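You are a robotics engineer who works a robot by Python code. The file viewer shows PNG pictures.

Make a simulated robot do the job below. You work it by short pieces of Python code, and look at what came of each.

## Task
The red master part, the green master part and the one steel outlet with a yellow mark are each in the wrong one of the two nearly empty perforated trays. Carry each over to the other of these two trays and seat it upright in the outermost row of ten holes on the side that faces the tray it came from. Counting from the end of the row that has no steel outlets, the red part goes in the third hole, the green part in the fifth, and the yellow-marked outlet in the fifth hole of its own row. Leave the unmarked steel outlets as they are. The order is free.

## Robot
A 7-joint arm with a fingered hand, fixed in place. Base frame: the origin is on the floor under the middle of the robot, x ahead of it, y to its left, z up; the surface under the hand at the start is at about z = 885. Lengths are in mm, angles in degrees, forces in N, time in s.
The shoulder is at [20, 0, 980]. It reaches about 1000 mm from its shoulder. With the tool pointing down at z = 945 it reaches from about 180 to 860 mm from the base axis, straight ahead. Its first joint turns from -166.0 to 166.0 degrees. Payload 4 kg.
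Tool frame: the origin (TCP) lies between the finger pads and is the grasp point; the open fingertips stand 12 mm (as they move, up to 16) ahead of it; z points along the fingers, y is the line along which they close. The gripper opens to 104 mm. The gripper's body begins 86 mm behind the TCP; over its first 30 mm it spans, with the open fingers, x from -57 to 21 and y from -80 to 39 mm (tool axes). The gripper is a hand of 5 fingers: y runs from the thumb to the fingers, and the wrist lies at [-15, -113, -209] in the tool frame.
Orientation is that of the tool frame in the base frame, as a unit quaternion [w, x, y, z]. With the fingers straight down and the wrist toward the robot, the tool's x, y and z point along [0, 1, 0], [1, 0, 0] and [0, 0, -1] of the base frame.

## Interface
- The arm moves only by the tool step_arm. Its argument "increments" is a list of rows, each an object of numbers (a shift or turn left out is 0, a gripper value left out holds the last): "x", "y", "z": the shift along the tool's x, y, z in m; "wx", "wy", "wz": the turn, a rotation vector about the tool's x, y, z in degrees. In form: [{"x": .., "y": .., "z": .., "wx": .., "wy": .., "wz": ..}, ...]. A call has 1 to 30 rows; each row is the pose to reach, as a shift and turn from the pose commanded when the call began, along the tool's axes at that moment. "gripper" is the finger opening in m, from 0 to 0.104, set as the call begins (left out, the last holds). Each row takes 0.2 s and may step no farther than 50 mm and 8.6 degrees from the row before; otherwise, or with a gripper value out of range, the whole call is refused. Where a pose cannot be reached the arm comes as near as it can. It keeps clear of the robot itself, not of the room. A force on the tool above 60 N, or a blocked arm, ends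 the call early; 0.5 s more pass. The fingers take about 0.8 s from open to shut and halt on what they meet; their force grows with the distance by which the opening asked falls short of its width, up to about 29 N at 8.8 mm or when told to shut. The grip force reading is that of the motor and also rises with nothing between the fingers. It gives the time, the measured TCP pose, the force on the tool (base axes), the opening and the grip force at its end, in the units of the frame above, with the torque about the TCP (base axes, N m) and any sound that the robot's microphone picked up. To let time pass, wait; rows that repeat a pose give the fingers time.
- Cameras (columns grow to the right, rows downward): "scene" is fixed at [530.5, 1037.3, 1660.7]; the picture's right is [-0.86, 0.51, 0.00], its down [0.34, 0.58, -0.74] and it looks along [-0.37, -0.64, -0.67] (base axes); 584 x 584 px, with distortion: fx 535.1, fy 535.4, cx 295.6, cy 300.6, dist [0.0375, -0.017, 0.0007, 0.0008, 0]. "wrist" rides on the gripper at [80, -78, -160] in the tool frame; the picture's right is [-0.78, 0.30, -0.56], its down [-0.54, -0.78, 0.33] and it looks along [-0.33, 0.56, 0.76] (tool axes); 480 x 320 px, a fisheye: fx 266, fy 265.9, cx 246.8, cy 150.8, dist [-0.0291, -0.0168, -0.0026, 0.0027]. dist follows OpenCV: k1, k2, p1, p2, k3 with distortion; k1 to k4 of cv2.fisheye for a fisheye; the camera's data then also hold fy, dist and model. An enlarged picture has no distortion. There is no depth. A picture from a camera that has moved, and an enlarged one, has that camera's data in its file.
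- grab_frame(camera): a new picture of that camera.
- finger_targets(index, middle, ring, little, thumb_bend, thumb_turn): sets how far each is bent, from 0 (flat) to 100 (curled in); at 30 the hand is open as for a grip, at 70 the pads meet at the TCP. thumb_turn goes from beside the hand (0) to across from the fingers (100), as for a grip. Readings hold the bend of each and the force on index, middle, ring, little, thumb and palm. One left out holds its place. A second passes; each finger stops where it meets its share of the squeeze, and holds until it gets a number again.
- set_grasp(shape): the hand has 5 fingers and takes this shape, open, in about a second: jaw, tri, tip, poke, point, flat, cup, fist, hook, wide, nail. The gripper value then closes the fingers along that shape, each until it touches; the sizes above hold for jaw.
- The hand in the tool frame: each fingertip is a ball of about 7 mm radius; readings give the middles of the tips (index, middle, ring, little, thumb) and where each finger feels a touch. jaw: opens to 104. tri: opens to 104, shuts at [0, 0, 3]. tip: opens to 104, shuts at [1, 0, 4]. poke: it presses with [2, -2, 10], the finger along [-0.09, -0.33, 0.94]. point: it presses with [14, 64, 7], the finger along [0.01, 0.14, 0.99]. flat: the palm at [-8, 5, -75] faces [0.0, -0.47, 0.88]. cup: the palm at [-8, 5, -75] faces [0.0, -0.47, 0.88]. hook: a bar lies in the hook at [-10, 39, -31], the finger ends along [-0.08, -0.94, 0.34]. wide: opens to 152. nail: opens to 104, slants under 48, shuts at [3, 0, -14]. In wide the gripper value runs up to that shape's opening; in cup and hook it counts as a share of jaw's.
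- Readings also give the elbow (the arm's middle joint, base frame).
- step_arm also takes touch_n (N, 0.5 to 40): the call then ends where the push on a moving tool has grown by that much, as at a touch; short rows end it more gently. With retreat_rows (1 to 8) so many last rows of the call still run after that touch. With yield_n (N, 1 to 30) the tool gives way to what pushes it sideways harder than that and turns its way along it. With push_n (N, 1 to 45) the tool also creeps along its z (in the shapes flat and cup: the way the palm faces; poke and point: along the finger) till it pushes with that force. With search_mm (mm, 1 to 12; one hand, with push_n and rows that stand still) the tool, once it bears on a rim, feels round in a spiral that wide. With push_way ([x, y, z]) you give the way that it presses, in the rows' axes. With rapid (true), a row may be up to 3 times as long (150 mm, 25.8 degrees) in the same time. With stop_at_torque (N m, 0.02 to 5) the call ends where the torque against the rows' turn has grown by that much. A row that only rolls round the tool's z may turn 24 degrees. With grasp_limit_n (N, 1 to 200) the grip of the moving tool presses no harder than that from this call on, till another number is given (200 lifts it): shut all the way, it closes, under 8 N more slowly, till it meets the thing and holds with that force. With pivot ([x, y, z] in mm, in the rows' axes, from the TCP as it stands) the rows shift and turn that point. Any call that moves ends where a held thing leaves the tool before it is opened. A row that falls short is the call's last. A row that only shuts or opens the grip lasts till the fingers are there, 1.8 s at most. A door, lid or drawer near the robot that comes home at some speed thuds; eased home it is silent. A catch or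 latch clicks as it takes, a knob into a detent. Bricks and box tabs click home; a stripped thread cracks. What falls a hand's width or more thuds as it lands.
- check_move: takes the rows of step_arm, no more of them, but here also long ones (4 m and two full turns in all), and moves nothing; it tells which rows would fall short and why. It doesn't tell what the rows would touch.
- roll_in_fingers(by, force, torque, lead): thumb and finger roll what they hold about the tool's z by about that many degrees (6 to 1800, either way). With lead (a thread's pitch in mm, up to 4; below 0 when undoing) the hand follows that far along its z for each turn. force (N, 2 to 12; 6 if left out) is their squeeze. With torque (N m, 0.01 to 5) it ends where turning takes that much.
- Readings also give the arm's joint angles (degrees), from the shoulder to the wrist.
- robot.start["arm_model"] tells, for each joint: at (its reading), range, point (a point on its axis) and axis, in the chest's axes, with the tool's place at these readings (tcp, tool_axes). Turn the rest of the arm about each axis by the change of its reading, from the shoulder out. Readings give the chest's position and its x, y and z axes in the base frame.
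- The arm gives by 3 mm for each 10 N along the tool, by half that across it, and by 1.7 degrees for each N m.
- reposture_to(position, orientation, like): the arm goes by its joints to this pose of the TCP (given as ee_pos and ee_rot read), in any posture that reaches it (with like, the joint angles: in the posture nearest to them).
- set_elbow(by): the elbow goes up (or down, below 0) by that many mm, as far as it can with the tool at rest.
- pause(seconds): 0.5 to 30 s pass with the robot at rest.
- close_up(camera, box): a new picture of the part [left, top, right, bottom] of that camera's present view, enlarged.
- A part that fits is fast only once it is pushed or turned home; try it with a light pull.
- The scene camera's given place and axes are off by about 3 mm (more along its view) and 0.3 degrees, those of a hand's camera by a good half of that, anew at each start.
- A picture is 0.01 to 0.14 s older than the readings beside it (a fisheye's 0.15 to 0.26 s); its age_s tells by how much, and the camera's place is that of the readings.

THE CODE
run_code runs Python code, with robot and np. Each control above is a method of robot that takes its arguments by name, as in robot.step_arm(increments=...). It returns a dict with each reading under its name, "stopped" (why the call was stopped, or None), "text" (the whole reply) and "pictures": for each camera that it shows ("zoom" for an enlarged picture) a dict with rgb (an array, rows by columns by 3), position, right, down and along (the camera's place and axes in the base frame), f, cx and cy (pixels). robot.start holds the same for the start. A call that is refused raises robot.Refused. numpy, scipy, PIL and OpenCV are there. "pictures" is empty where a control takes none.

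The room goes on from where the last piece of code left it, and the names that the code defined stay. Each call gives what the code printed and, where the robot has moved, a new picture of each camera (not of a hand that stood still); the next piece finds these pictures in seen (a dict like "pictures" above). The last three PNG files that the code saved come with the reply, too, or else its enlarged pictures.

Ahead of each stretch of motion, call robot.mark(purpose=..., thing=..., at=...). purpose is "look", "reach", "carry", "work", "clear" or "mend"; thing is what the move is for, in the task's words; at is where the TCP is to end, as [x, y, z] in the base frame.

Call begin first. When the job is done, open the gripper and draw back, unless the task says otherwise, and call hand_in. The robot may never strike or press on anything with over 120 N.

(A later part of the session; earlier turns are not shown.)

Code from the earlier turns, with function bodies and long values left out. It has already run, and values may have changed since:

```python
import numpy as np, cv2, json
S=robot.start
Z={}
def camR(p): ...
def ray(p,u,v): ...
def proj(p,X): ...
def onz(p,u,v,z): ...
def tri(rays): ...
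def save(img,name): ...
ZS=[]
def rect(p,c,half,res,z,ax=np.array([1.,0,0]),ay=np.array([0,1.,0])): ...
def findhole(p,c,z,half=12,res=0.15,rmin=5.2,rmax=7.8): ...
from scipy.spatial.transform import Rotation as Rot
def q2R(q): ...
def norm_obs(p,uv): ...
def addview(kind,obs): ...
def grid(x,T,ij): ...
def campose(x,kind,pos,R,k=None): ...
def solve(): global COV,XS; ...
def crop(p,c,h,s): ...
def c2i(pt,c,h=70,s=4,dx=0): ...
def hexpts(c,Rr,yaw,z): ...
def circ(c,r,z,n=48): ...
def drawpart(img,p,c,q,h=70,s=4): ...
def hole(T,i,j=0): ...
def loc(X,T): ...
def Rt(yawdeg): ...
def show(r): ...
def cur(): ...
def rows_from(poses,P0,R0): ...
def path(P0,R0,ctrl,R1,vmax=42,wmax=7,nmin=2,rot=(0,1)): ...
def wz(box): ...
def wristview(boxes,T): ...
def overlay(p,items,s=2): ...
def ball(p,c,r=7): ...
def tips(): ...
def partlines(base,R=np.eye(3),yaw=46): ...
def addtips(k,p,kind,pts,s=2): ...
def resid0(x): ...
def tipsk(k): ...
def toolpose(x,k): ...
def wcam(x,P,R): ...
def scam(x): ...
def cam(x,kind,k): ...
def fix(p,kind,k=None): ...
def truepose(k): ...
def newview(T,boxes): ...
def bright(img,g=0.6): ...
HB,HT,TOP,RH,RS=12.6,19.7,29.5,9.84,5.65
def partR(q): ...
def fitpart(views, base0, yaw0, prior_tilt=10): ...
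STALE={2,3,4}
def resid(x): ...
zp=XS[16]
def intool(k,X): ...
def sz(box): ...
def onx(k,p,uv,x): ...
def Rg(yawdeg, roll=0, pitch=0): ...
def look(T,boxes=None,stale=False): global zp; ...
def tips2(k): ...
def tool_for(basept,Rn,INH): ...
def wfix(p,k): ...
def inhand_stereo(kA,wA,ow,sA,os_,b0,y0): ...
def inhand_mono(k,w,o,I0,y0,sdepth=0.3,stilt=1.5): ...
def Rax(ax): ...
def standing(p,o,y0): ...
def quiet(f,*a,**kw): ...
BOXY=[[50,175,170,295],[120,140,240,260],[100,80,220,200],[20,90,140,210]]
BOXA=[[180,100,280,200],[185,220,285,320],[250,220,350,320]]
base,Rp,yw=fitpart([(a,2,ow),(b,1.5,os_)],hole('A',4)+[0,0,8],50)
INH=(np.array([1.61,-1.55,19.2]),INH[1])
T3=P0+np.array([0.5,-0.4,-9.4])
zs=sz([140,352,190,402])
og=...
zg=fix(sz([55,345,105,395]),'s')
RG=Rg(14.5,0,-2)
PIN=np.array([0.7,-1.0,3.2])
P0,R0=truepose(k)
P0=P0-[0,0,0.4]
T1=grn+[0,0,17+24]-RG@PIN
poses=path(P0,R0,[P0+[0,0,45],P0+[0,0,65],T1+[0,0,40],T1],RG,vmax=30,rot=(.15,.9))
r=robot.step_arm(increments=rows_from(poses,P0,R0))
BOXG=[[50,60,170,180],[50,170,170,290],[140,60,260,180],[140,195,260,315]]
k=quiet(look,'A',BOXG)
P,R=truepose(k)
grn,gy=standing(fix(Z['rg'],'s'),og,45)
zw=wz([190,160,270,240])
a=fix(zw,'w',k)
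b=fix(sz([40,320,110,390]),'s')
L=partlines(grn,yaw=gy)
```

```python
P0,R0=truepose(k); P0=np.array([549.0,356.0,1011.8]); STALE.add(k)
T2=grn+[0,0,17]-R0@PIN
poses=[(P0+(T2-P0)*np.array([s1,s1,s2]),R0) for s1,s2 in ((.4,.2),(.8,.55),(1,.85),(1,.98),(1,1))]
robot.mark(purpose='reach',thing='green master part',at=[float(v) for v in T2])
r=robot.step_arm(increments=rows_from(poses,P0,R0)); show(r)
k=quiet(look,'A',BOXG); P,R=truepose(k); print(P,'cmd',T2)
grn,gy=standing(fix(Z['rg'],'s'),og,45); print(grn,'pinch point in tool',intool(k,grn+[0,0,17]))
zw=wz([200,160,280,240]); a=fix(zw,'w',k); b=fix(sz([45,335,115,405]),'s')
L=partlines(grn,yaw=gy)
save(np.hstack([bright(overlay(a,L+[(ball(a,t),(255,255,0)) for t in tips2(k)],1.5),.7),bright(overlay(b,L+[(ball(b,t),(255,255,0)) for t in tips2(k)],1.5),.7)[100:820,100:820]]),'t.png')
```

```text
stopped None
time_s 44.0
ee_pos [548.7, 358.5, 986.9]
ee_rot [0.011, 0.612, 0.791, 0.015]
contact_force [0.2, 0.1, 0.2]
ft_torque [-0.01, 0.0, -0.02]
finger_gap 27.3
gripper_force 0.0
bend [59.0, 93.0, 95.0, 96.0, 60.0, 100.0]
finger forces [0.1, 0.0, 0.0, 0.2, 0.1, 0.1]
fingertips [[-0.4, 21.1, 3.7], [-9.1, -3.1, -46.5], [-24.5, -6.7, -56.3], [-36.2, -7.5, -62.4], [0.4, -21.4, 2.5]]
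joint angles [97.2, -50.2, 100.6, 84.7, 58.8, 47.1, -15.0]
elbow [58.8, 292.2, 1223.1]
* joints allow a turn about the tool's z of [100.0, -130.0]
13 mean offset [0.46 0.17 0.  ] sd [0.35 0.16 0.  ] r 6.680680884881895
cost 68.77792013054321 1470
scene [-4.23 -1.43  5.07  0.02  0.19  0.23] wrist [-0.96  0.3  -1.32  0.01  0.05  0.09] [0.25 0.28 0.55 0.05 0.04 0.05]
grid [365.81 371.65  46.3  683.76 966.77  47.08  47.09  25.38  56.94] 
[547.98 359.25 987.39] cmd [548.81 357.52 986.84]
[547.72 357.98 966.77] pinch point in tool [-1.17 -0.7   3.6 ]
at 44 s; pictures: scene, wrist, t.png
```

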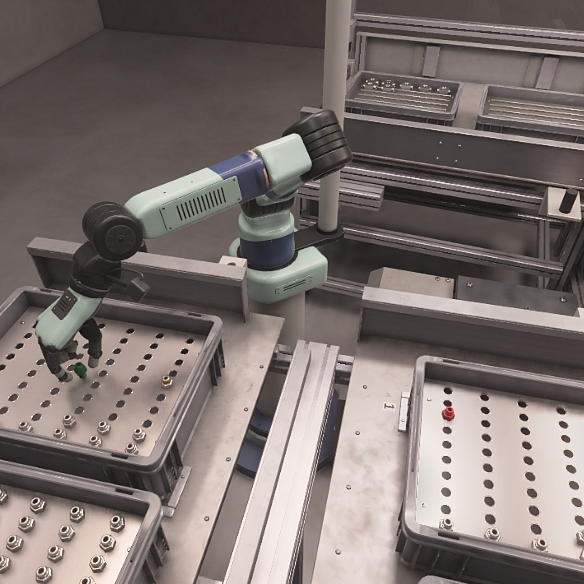

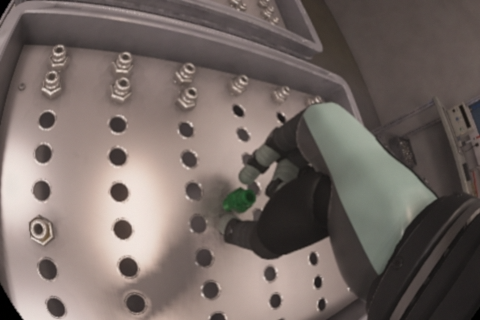

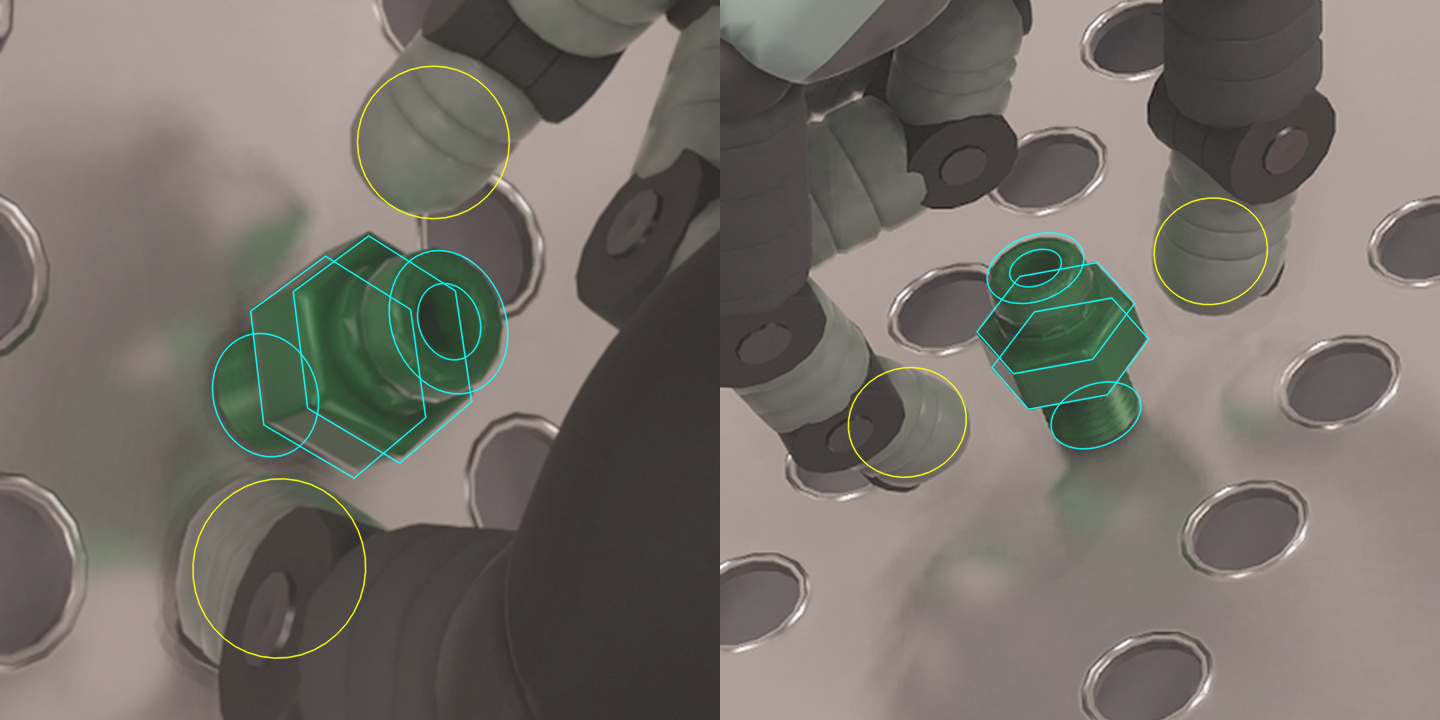

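```python
r=robot.step_arm(increments=[dict(x=-.0015,y=.0002)])
r=robot.step_arm(increments=[dict(x=0.0)],gripper=0.0,grasp_limit_n=7.9); show(r)
STALE.add(k)
k=quiet(look,'A',BOXG); P,R=truepose(k); print(P,'pinch point in tool',intool(k,grn+[0,0,17]))
zw=wz([215,175,265,225]); a=fix(zw,'w',k); zs=sz([55,345,105,395]); b=fix(zs,'s')
save(bright(overlay(a,[]),.55),'t.png'); save(bright(overlay(b,[],1.5),.55),'t2.png')
```

```text
stopped None
time_s 46.2
ee_pos [547.2, 357.7, 986.2]
ee_rot [0.011, 0.612, 0.791, 0.015]
contact_force [0.7, -0.3, -0.1]
ft_torque [0.03, 0.01, -0.03]
finger_gap 11.0
gripper_force 8.2
bend [64.0, 97.0, 99.0, 100.0, 66.0, 100.0]
finger forces [8.4, 0.0, 0.0, 0.1, 8.4, 0.1]
fingertips [[0.3, 13.5, 4.1], [-8.4, -2.9, -53.3], [-24.8, -6.5, -62.0], [-36.3, -6.9, -67.8], [-0.3, -12.8, 2.7]]
joint angles [97.3, -50.1, 100.7, 84.9, 58.9, 47.1, -15.2]
elbow [56.7, 288.6, 1221.9]
* mean force [-0.16, 0.15, 0.21]
* touch [[0.2, 8.6, 4.3], None, None, None, [-0.3, -8.0, 3.2]]
* joints allow a turn about the tool's z of [100.0, -130.0]
13 mean offset [0.09 1.07 0.  ] sd [0.23 0.15 0.  ] r 6.661760057467058
cost 69.57125145703182 1482
scene [-4.18 -1.39  5.36  0.02  0.19  0.23] wrist [-0.98  0.31 -1.25  0.    0.04  0.08] [0.25 0.28 0.55 0.05 0.04 0.05]
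grid [365.73 371.76  46.34 683.76 966.8   47.08  47.09  25.37  56.92] 
[548.2  358.09 986.66] pinch point in tool [ 0.01 -0.59  2.87]
at 46 s; pictures: scene, wrist, t.png, t2.png
```

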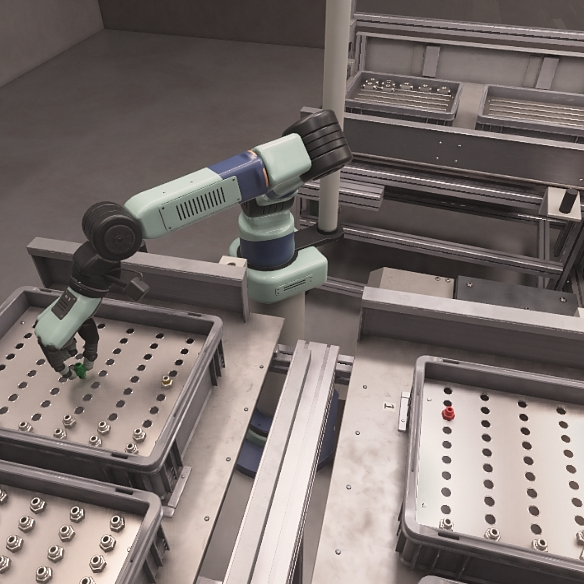

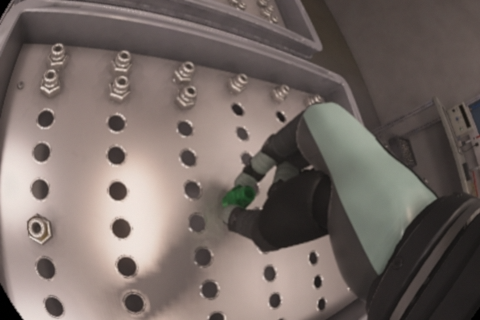

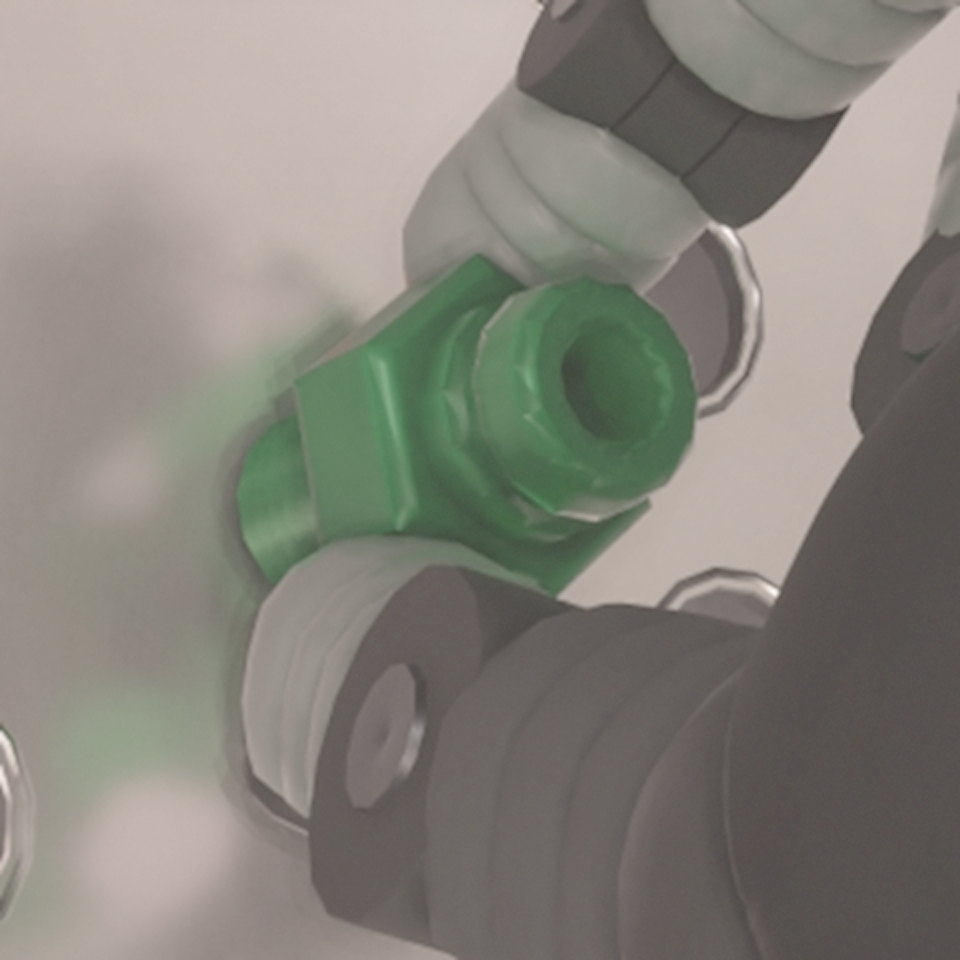

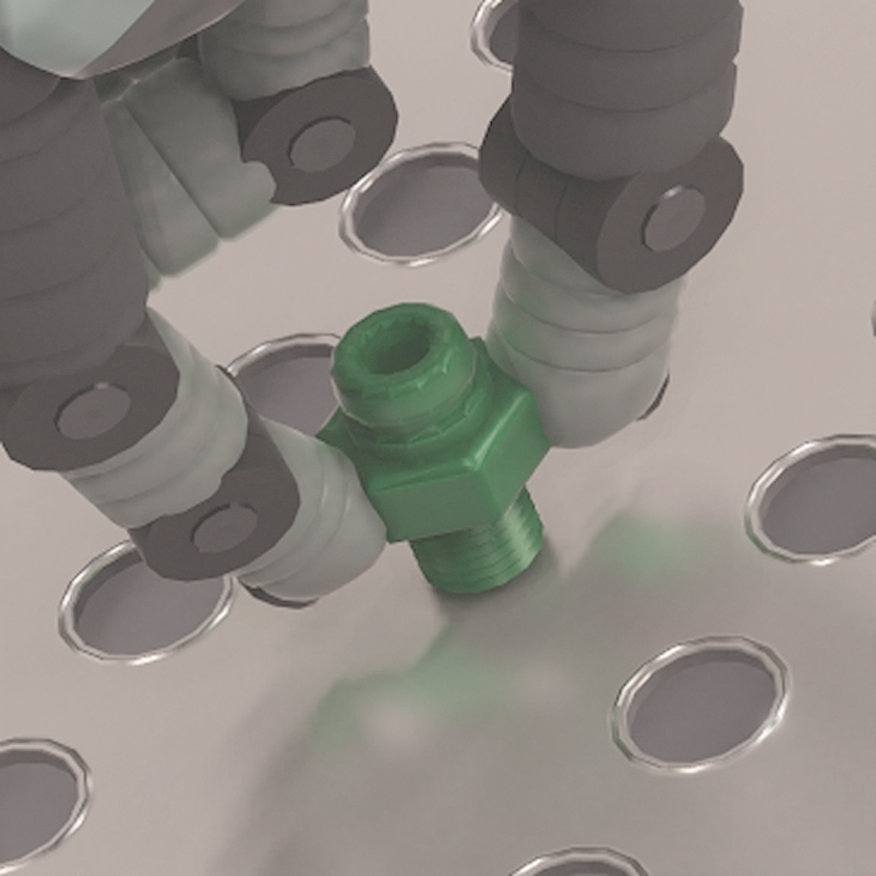

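```python
kG=k; wG=zw; sG=zs
owG=dict(top=(617,376),hb=[(294,382)],ht=[(355,348),(477,253),(651,502),(556,597),(385,532)],stem=[(237,495),(246,457),(244,537),(270,577),(272,424)])
osG=dict(top=(402,346),ht=[(531,395),(478,477),(368,495),(482,339),(316,437)],hb=[(551,444),(499,522),(389,542)],stem=[(543,528),(530,564),(500,586),(465,593),(432,583),(412,550)])
INH=inhand_stereo(kG,wG,owG,sG,osG,grn,46); print(INH)
P0,R0=truepose(k)
T1,R1=tool_for(hole('B',4)+[0,0,9],Rg(85,0,-2),INH)
poses=path(P0,R0,[P0+[0,0,85],P0+[0,0,125],T1+[15,-14,120],T1+[0,0,85],T1],R1,vmax=44,rot=(.08,.86)); poses.append(poses[-1])
for P,R in poses: e=P+R@INH[0]; print(np.round(loc(e,'A')),np.round(loc(e,'B')[1]))
rows=rows_from(poses,P0,R0)
c=robot.check_move(increments=rows); print(c['text'])
assert 'every row is in reach' in c['text']
robot.mark(purpose='carry',thing='green master part',at=[float(v) for v in T1])
r=robot.step_arm(increments=rows); show(r)
k=quiet(look,'B',BOXY+[[150,200,260,310]]); P,R=truepose(k); print(P,'cmd',T1,np.degrees(Rot.from_matrix(R@R1.T).as_rotvec()))
zw=wz([215,175,265,225]); a=fix(zw,'w',k)
save(bright(overlay(a,[(circ(hole('B',4),6.7,zp),(255,255,0))]),.6),'t.png')
```

```text
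fit [548.66 359.28 983.8   -1.23   0.38  46.27] sd [0.06 0.09 0.13 0.37 0.33 0.43] rms 0.28200155326562487 base [548.55 358.94 967.81]
(array([ 0.71, -0.09, 18.86]), array([ 0.02,  0.05, -1.  ]))
[ 115. -143.    4.] -589.0
[ 115. -142.   15.] -589.0
[ 115. -140.   30.] -587.0
[ 115. -132.   50.] -578.0
[ 115. -112.   67.] -558.0
[115. -85.  80.] -531.0
[115. -52.  89.] -498.0
[115. -16.  96.] -462.0
[114.  23. 101.] -423.0
[114.  64. 105.] -382.0
[114. 107. 107.] -340.0
[114. 150. 108.] -297.0
[113. 193. 108.] -254.0
[113. 235. 106.] -211.0
[113. 276. 103.] -170.0
[113. 315.  99.] -131.0
[113. 352.  93.] -95.0
[112. 384.  84.] -62.0
[112. 412.  73.] -34.0
[112. 433.  57.] -13.0
[112. 443.  38.] -3.0
[112. 446.  23.] -0.0
[112. 446.  12.] 0.0
[112. 446.   9.] 0.0
[112. 446.   9.] 0.0
every row is in reach
fingertips at the last pose, as now bent (base frame): [[119.0, 772.0, 989.0], [127.0, 752.0, 1046.0], [143.0, 746.0, 1054.0], [154.0, 745.0, 1060.0], [117.0, 745.0, 989.0]]
stopped None
time_s 51.4
ee_pos [116.6, 758.5, 993.2]
ee_rot [-0.008, 0.046, 0.999, 0.022]
contact_force [0.0, 0.8, -1.4]
ft_torque [-0.02, 0.01, -0.01]
finger_gap 11.0
gripper_force 7.7
bend [64.0, 100.0, 100.0, 100.0, 66.0, 100.0]
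finger forces [8.0, 0.1, 0.0, 0.1, 8.0, 0.1]
fingertips [[0.6, 13.3, 3.4], [-8.5, -2.4, -59.4], [-25.8, -5.6, -65.5], [-37.0, -5.3, -69.7], [-0.3, -12.8, 2.7]]
joint angles [74.7, -56.0, 118.8, 53.6, 66.0, 55.4, -29.9]
elbow [-62.4, 303.5, 1194.9]
* touch [[-0.3, 9.5, 3.7], None, None, None, [-0.1, -7.9, 2.4]]
* joints allow a turn about the tool's z of [80.0, -60.0]
19 mean offset [-2.12 -0.44  0.  ] sd [0.27 0.37 0.  ] r 6.566155981080187
cost 75.17148483699656 1551
scene [-4.04 -1.36  5.04  0.02  0.19  0.23] wrist [-0.99  0.35 -1.27  0.    0.04  0.08] [0.25 0.28 0.54 0.05 0.04 0.05]
grid [365.72 371.69  46.12 683.83 966.61  47.09  47.09  25.38  56.95] 
[117.73 757.82 994.52] cmd [116.45 757.2  994.63] [-0.18 -0.2  -0.39]
at 51 s; pictures: scene, wrist, t.png
```

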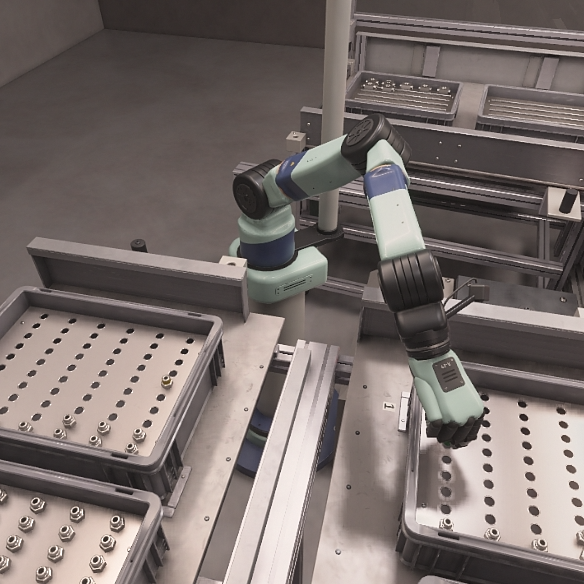

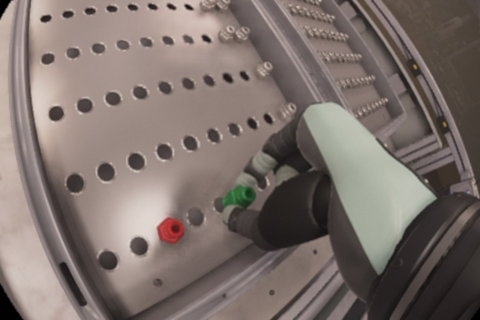

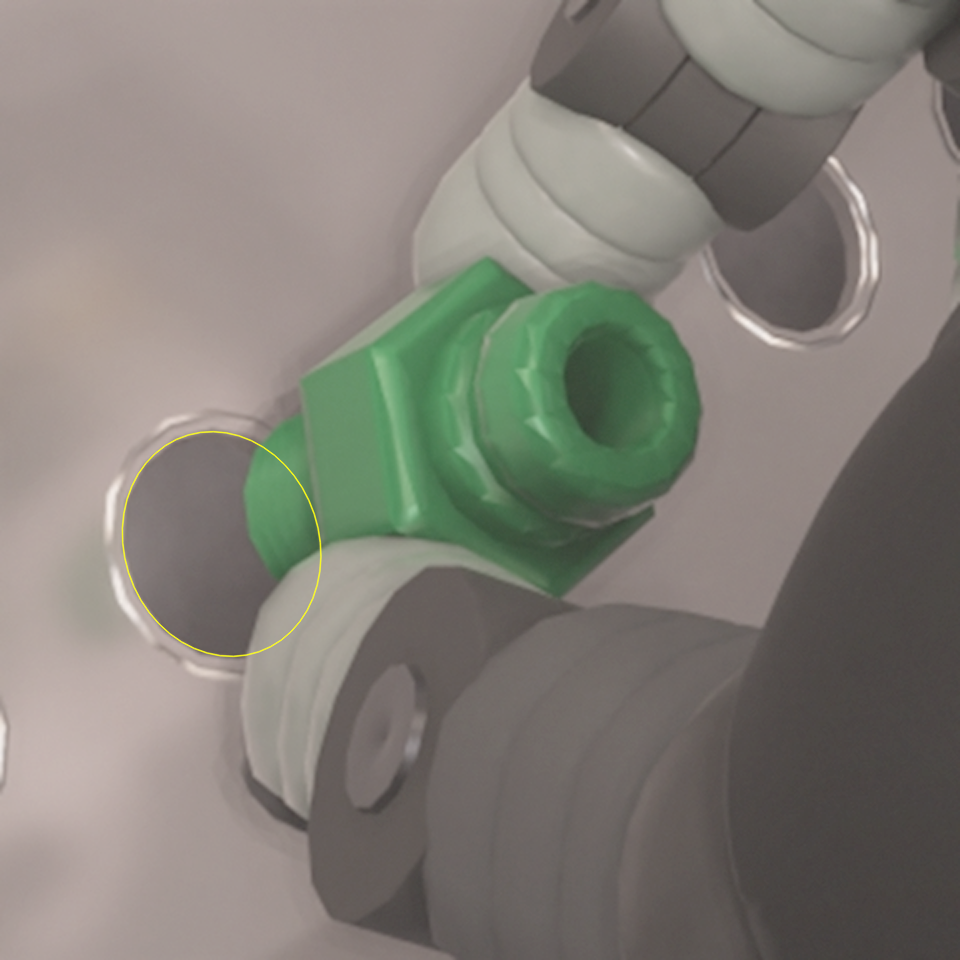

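```python
owB=dict(top=(622,384),hb=[(300,380)],ht=[(368,348),(486,257),(656,511),(558,598),(391,535)],stem=[(244,490),(252,455),(251,534),(277,575),(282,419)])
I0=inhand_stereo(kG,wG,owG,sG,osG,grn,46)
INH,base,Rp,yw=inhand_mono(k,zw,owB,I0,46.3+70); print(INH,'stem end - hole',base-hole('B',4),'axis',Rp[:,2]*100)
P0,R0=truepose(k); kprev=k; zprev=zw
T2=P0+(hole('B',4)+[0,0,2.3]-base)
poses=[(P0+(T2-P0)*np.array([s1,s1,s2]),R0) for s1,s2 in ((.7,.45),(1,.9),(1,1),(1,1))]
robot.mark(purpose='carry',thing='green master part',at=[float(v) for v in T2])
r=robot.step_arm(increments=rows_from(poses,P0,R0)); show(r)
k=quiet(look,'B',BOXY+[[150,200,260,310]]); P,R=truepose(k); print('moved',P-truepose(kprev)[0],'asked',T2-P0)
zw=wz([215,175,265,225]); a=fix(zw,'w',k)
INH,_,_,_=inhand_mono(kprev,zprev,owB,inhand_stereo(kG,wG,owG,sG,osG,grn,46),116)
base=P+R@INH[0]; ax=R@INH[1]; print('stem end - hole',base-hole('B',4),ax*100)
save(bright(overlay(a,partlines(base,Rax(ax),yw)+[(circ(hole('B',4),6.7,zp),(255,255,0))]),.7),'t.png')
```

```text
fit [548.74 359.22 983.61  -1.21   0.38  46.28] sd [0.06 0.09 0.13 0.37 0.33 0.43] rms 0.2814363402617182 base [548.64 358.88 967.62]
mono [117.18 758.76 991.78   0.35   0.75 117.32] rms 0.24576872762594879
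(array([ 0.54,  0.14, 18.78]), array([ 0.  ,  0.04, -1.  ])) stem end - hole [1.73 0.66 9.17] axis [ 1.31 -0.61 99.99]
stopped None
time_s 52.3
ee_pos [116.6, 756.7, 985.5]
ee_rot [-0.007, 0.046, 0.999, 0.022]
contact_force [-0.6, 0.1, 0.6]
ft_torque [0.0, 0.02, 0.04]
finger_gap 11.7
gripper_force 7.7
bend [64.0, 100.0, 100.0, 100.0, 66.0, 100.0]
finger forces [8.2, 0.1, 0.0, 0.0, 8.0, 0.0]
fingertips [[0.6, 13.3, 3.4], [-8.5, -2.4, -59.4], [-24.4, -4.6, -65.4], [-37.0, -5.3, -69.7], [0.4, -12.9, 3.2]]
joint angles [74.3, -56.2, 119.1, 54.6, 66.3, 54.6, -30.5]
elbow [-66.3, 303.4, 1192.3]
* touch [[1.8, 8.7, 3.6], None, None, None, [1.7, -7.9, 3.1]]
* joints allow a turn about the tool's z of [80.0, -60.0]
16 mean offset [ 0.38 -0.51  0.  ] sd [0.08 0.11 0.  ] r 6.616068621638091
cost 76.81012007214845 1611
scene [-4.1  -1.33  5.17  0.02  0.19  0.23] wrist [-0.99  0.35 -1.25  0.    0.04  0.08] [0.25 0.27 0.54 0.04 0.04 0.05]
grid [365.73 371.69  46.19 683.79 966.6   47.09  47.09  25.38  56.94] 
moved [-1.78 -0.5  -8.3 ] asked [-1.73 -0.66 -6.87]
fit [548.73 359.22 983.6   -1.21   0.38  46.28] sd [0.06 0.09 0.13 0.37 0.33 0.43] rms 0.28154837150333084 base [548.62 358.88 967.6 ]
mono [117.24 758.71 991.76   0.35   0.75 117.32] rms 0.245906169381929
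stem end - hole [-0.03  0.17  0.87] [ 1.21 -0.61 99.99]
at 52 s; pictures: scene, wrist, t.png
```

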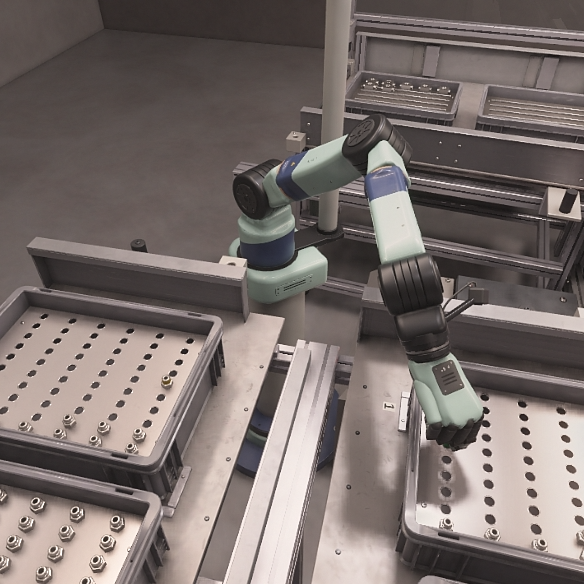

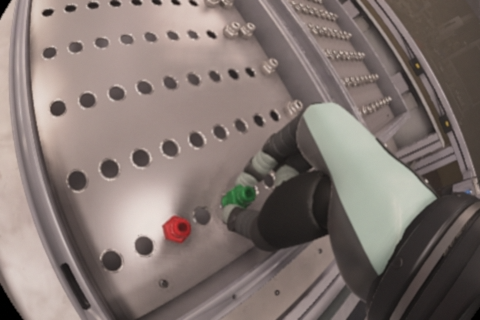

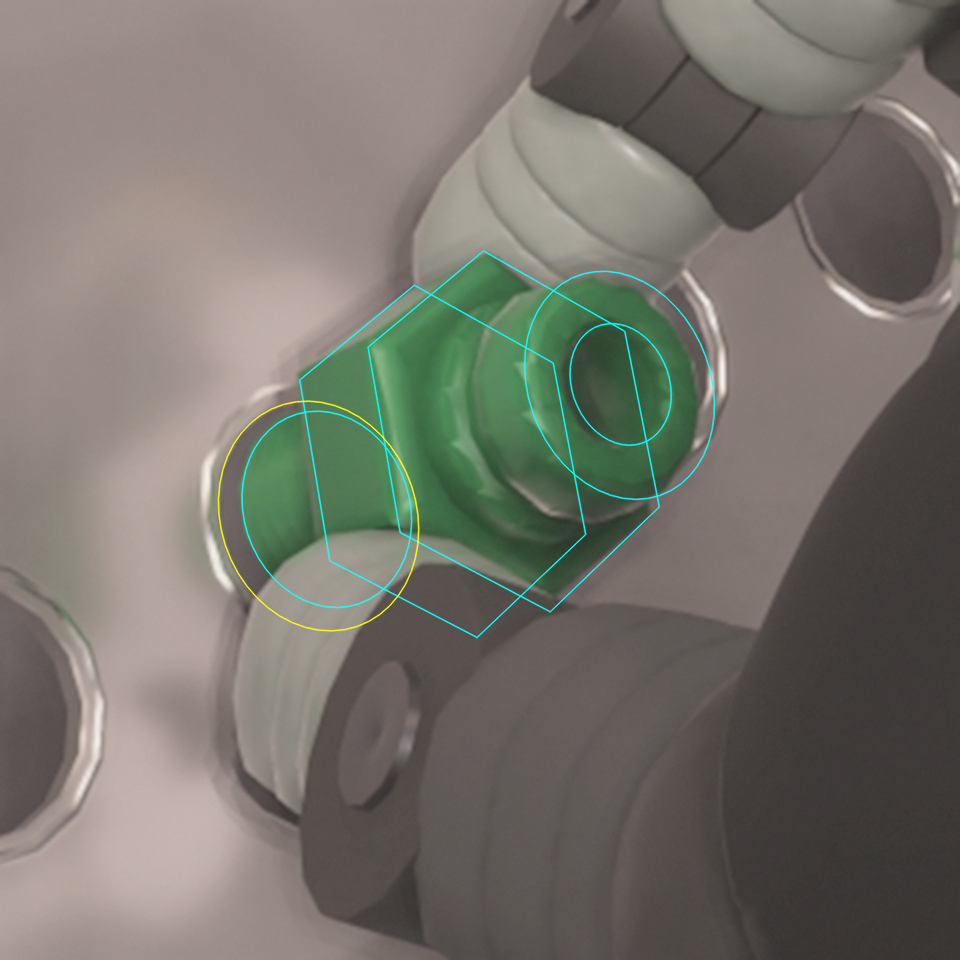

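```python
P0,R0=truepose(k); kprev=k
T3=P0+np.array([0,-0.1,-5.8])
poses=[(P0+(T3-P0)*s,R0) for s in np.linspace(0,1,5)[1:]]
robot.mark(purpose='carry',thing='green master part',at=[float(v) for v in T3])
r=robot.step_arm(increments=rows_from(poses,P0,R0),touch_n=2.5); show(r)
k=quiet(look,'B',BOXY+[[150,200,260,310]]); STALE.add(k); P,R=truepose(k); print('moved',P-P0,'asked',T3-P0,'stem end - hole',P+R@INH[0]-hole('B',4))
zw=wz([215,175,265,225]); save(bright(overlay(zw,[],1.5),.7),'t.png')
```

```text
stopped None
time_s 53.5
ee_pos [116.1, 757.9, 979.9]
ee_rot [-0.007, 0.046, 0.999, 0.023]
contact_force [-0.1, 0.0, 0.8]
ft_torque [0.03, 0.03, 0.01]
finger_gap 11.7
gripper_force 8.1
bend [64.0, 100.0, 100.0, 100.0, 66.0, 100.0]
finger forces [8.1, 0.0, 0.0, 0.0, 8.6, 0.1]
fingertips [[0.6, 13.3, 3.4], [-8.5, -2.4, -59.4], [-24.4, -4.6, -65.4], [-37.0, -5.3, -69.7], [0.4, -12.9, 3.2]]
joint angles [74.2, -56.4, 119.3, 55.2, 66.6, 54.0, -31.0]
elbow [-66.4, 303.4, 1189.6]
* touch [[0.8, 8.9, 4.2], None, None, None, [1.3, -7.9, 4.0]]
* joints allow a turn about the tool's z of [80.0, -60.0]
14 mean offset [-0.6  -0.36  0.  ] sd [0.31 0.27 0.  ] r 6.584796499021743
cost 79.41123118445906 1665
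scene [-4.1  -1.29  5.02  0.02  0.19  0.23] wrist [-0.98  0.34 -1.27  0.    0.04  0.07] [0.25 0.27 0.54 0.04 0.04 0.05]
grid [365.72 371.67  46.13 683.87 966.5   47.08  47.09  25.38  56.96] 
moved [ 0.32 -0.18 -5.35] asked [ 0.  -0.1 -5.8] stem end - hole [ 0.34 -0.08 -4.39]
at 53 s; pictures: scene, wrist, t.png
```

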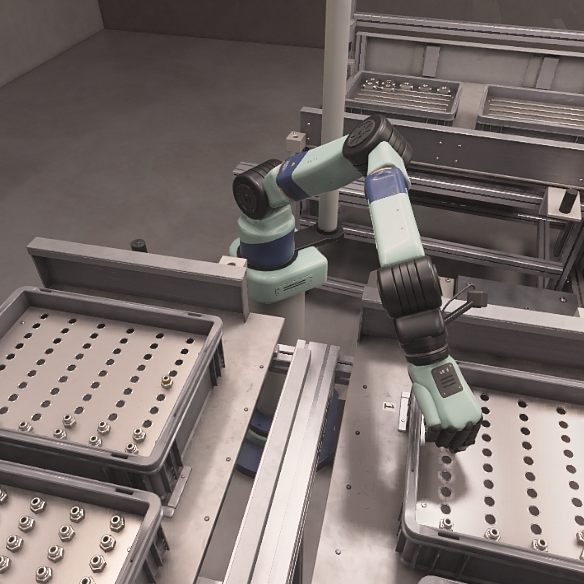

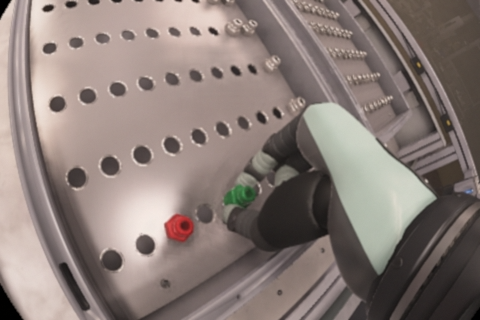

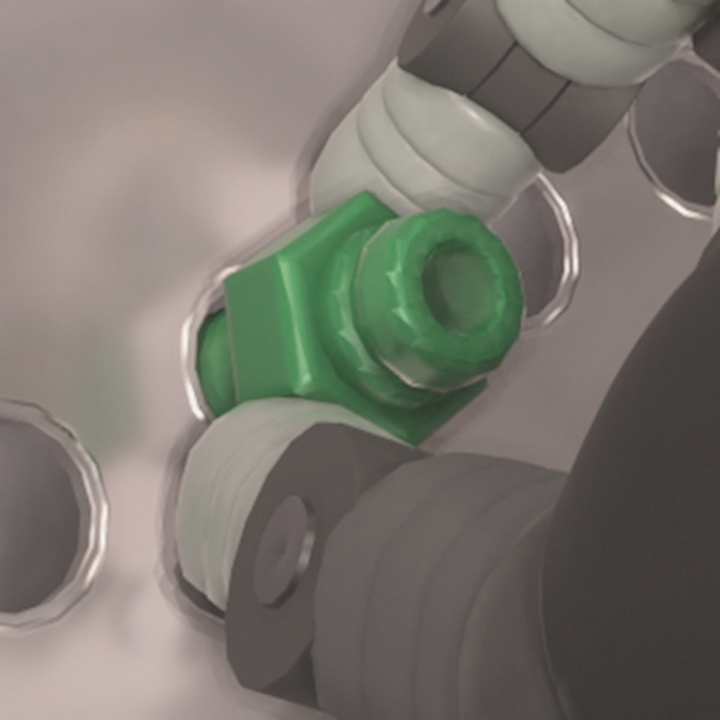

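```python
P0=T3.copy()
robot.mark(purpose='clear',thing='green master part',at=[float(v) for v in P0+[0,0,0.7]])
r=robot.step_arm(increments=rows_from([(P0+[0,0,0.7],R0)]*2,P0,R0),gripper=0.027); show(r)
k=quiet(look,'B',BOXY+[[150,200,260,310]]); P,R=truepose(k); print(P)
zw=wz([155,165,265,275]); a=fix(zw,'w',k)
L=partlines(hole('B',4)-[0,0,HB],yaw=yw); L=L[:2]+L[3:]
L2=partlines(hole('B',2)-[0,0,HB],yaw=119.3); L2=L2[:2]+L2[3:]
save(bright(overlay(a,L+L2,2),.7),'t.png')
```

```text
stopped None
time_s 55.1
ee_pos [115.9, 757.9, 980.2]
ee_rot [-0.008, 0.047, 0.999, 0.023]
contact_force [-0.5, 0.4, 0.9]
ft_torque [0.01, 0.01, 0.0]
finger_gap 28.4
gripper_force 0.1
bend [58.0, 93.0, 95.0, 96.0, 59.0, 100.0]
finger forces [0.0, 0.1, 0.0, 0.0, 0.7, 0.0]
fingertips [[0.4, 20.7, 4.4], [-8.8, -3.5, -48.0], [-25.1, -6.7, -56.1], [-35.5, -8.5, -61.9], [0.1, -22.3, 3.0]]
joint angles [74.2, -56.4, 119.3, 55.1, 66.6, 54.1, -30.9]
elbow [-66.4, 303.4, 1189.6]
* touch [None, None, None, None, [4.2, -25.6, 12.3]]
* joints allow a turn about the tool's z of [80.0, -60.0]
13 mean offset [-0.6   0.11  0.  ] sd [0.05 0.06 0.  ] r 6.629447615256118
cost 78.7112043456798 1674
scene [-4.06 -1.35  5.    0.02  0.19  0.23] wrist [-1.    0.35 -1.27  0.    0.03  0.08] [0.25 0.27 0.54 0.04 0.04 0.05]
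grid [365.71 371.68  46.11 683.86 966.57  47.08  47.09  25.38  56.96] 
[116.22 757.06 980.14]
at 55 s; pictures: scene, wrist, t.png
```

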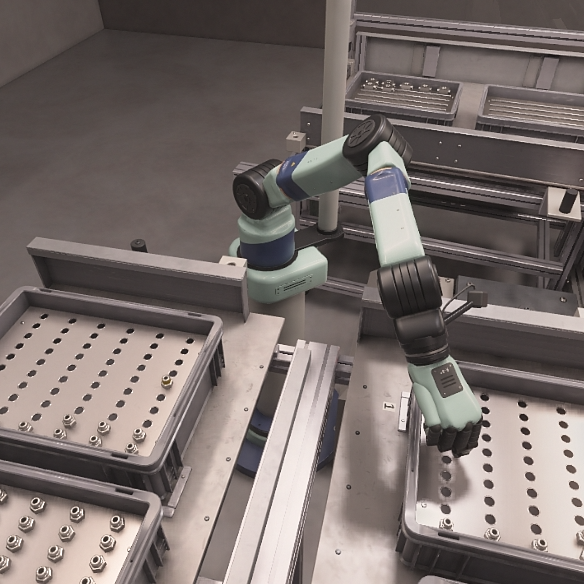

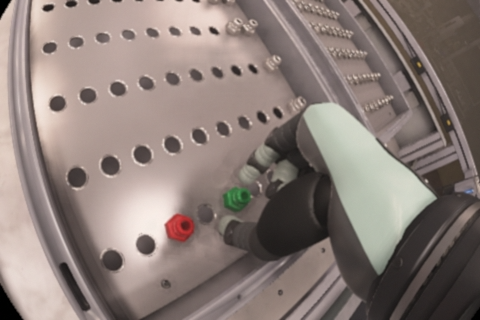

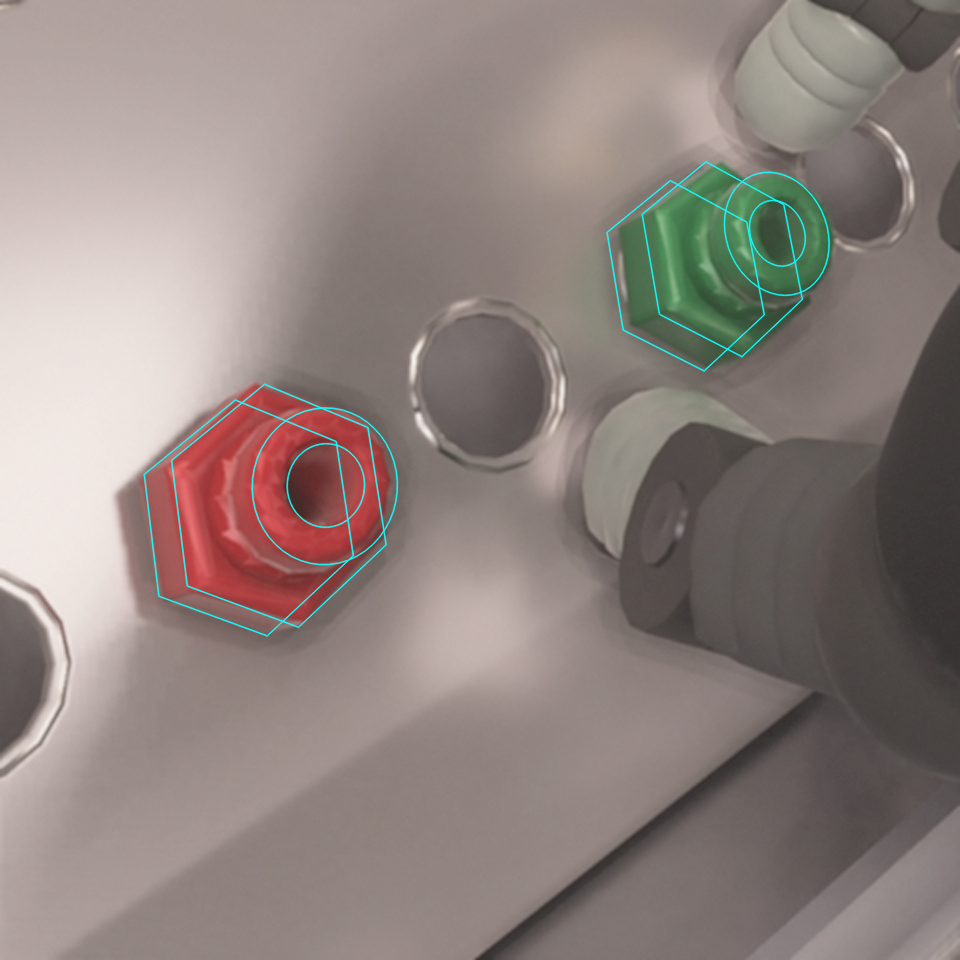

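```python
gk=k; gw=zw
P0,R0=truepose(k)
Ta=P0+[0,0,60]; Tb=np.array([115.,630.,1160.])
robot.mark(purpose='clear',thing='green master part',at=[float(v) for v in Tb])
poses=[(P0+[0,0,z],R0) for z in (8,28,60)]
r=robot.step_arm(increments=rows_from(poses,P0,R0)); print(r['stopped'],r['ee_pos'])
poses=path(Ta,R0,[Ta+[0,-10,70],Tb],R0,vmax=42)
r=robot.step_arm(increments=rows_from(poses,Ta,R0),gripper=0.104); show(r)
zb=fix(sz([415,375,512,472]),'s'); za=fix(sz([120,330,217,427]),'s')
def seatlines(T,i,y): L=partlines(hole(T,i)-[0,0,HB],yaw=y); return L[:2]+L[3:]
save(overlay(zb,[],1.5),'t.png'); save(overlay(za,[],1.5),'t2.png')
s0=S['pictures']['scene']['rgb']; s1=robot.grab_frame(camera='scene')['pictures']['scene']['rgb']
save(np.hstack([s0,s1]),'t3.png')
```

```text
None [116.1, 755.9, 1041.1]
stopped None
time_s 58.0
ee_pos [117.5, 629.6, 1158.9]
ee_rot [-0.007, 0.048, 0.999, 0.023]
contact_force [0.9, -0.6, 0.3]
ft_torque [-0.01, 0.02, -0.01]
finger_gap 93.0
gripper_force 0.1
bend [31.0, 93.0, 95.0, 96.0, 34.0, 98.0]
finger forces [0.0, 0.0, 0.1, 0.0, 0.0, 0.2]
fingertips [[0.0, 58.4, 1.7], [-8.9, -3.5, -47.0], [-24.7, -7.1, -54.9], [-35.5, -8.5, -61.9], [-0.4, -58.8, 2.3]]
joint angles [62.5, -35.2, 108.1, 64.5, 53.9, 66.5, -30.1]
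elbow [-81.6, 197.2, 1288.6]
* joints allow a turn about the tool's z of [100.0, -80.0]
at 60 s; pictures: scene, wrist, t.png, t2.png, t3.png
```

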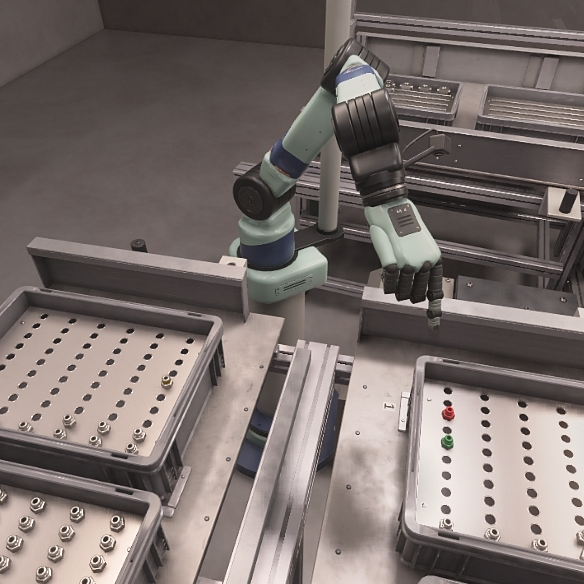

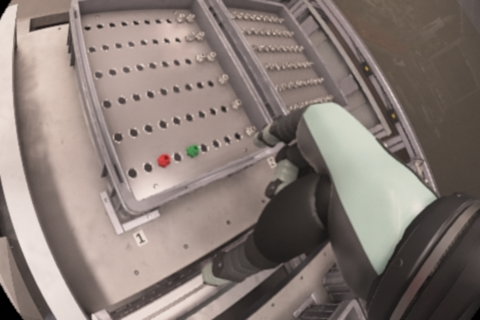

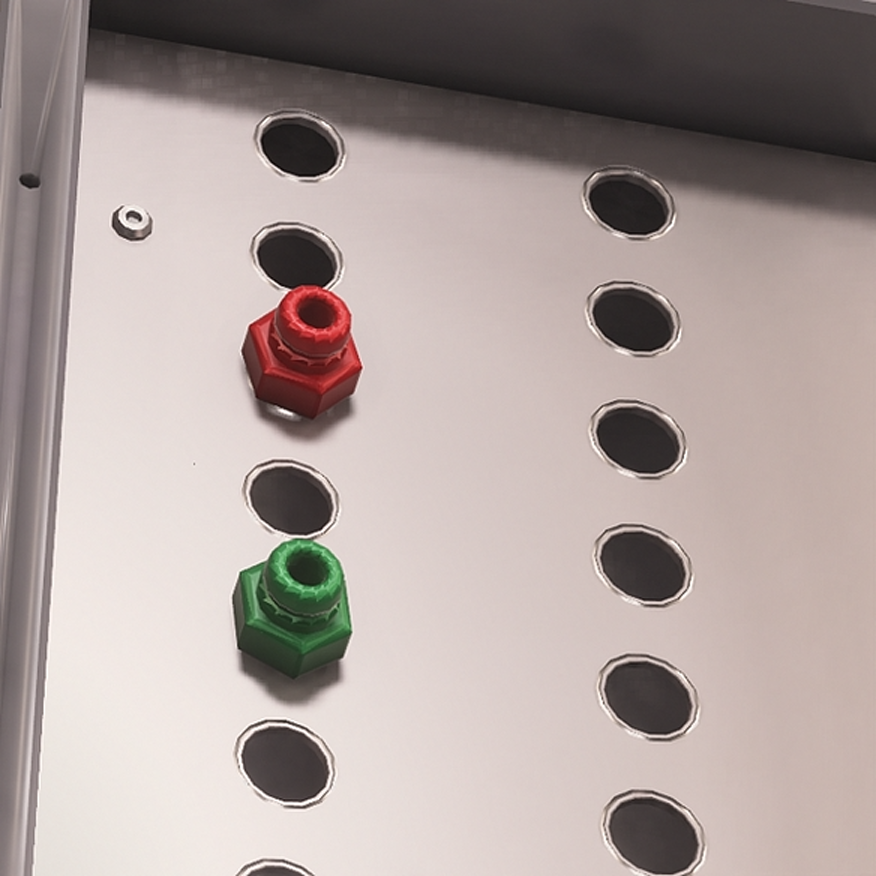

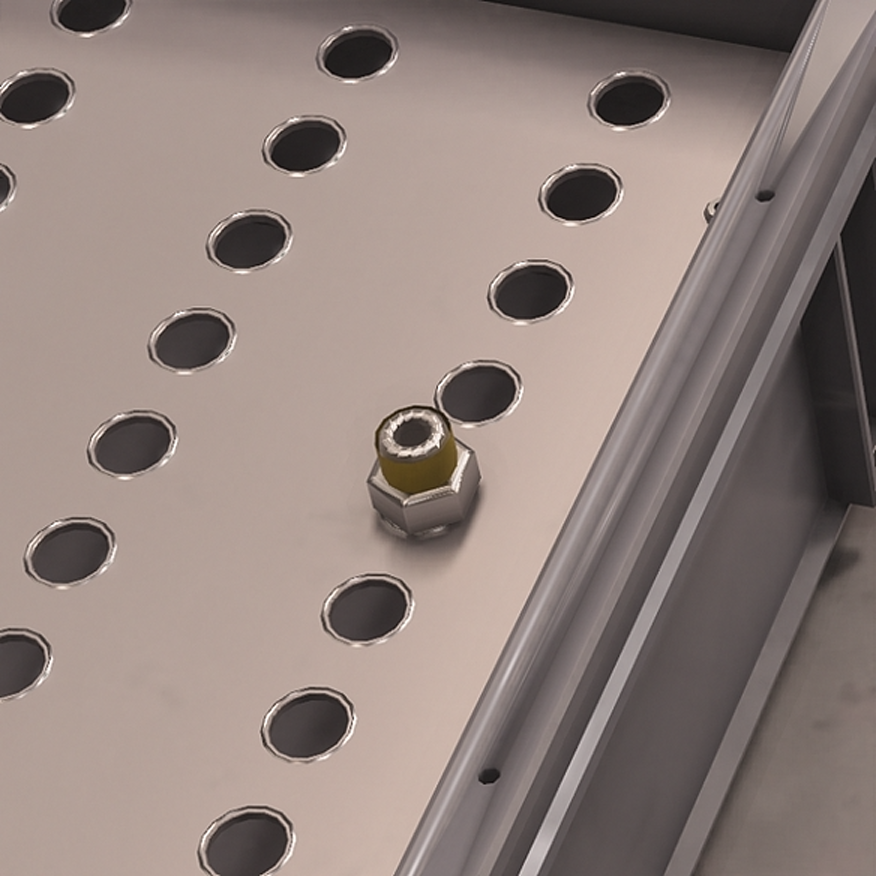

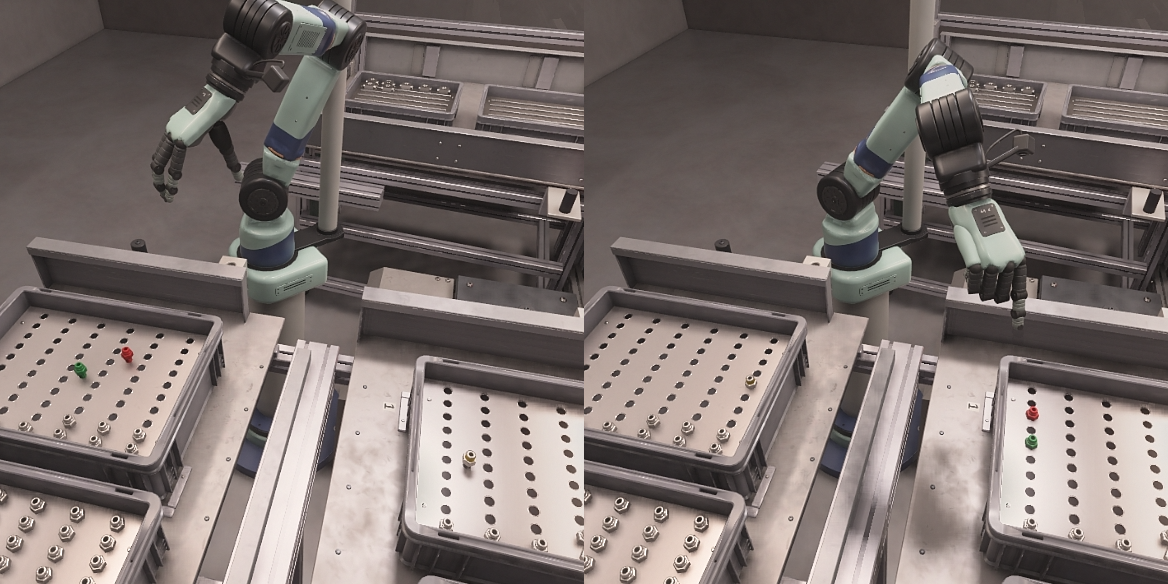

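```python
a=fix(gw,'w',gk)
for nm,T,i,uw,us in (('red','B',2,(320,487),(315,311)),('green','B',4,(782,233),(308,568))):
    X,e=tri([ray(a,uw[0]/2,uw[1]/2),ray(zb,us[0]/1.5,us[1]/1.5)]); print(nm,'top - hole',X-hole(T,i),e)
print('yellow top at seated height',onz(za,412/1.5,432/1.5,zp+17)-hole('A',4))
p7=fix(ZS[7],'s'); print('unmarked outlet top at that height',onz(p7,137,429,zp+17)-hole('B',9), onz(p7,415,489,zp+17)-hole('B',9,1))
p8=fix(sz([425,450,522,547]),'s'); p9=fix(sz([0,400,160,480]),'s')
save(np.hstack([ZS[7]['rgb'],p8['rgb']]),'t.png')
```

```text
red top - hole [-0.64 -0.47 17.65] [0.11, 0.11]
green top - hole [ 0.17 -0.05 17.52] [0.13, 0.13]
yellow top at seated height [-1.05 -1.16 17.  ]
unmarked outlet top at that height [-0.32 -0.61 17.  ] [-0.36 -0.29 17.  ]
at 63 s; pictures: t.png
```

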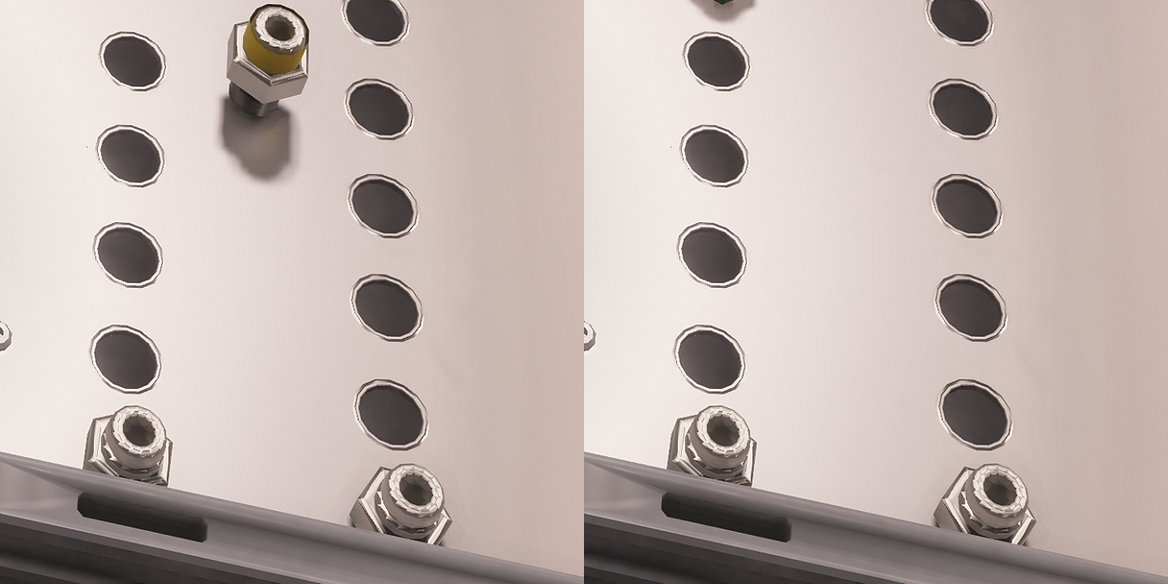

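Request:
hand_in()

```text
Handed in.
```

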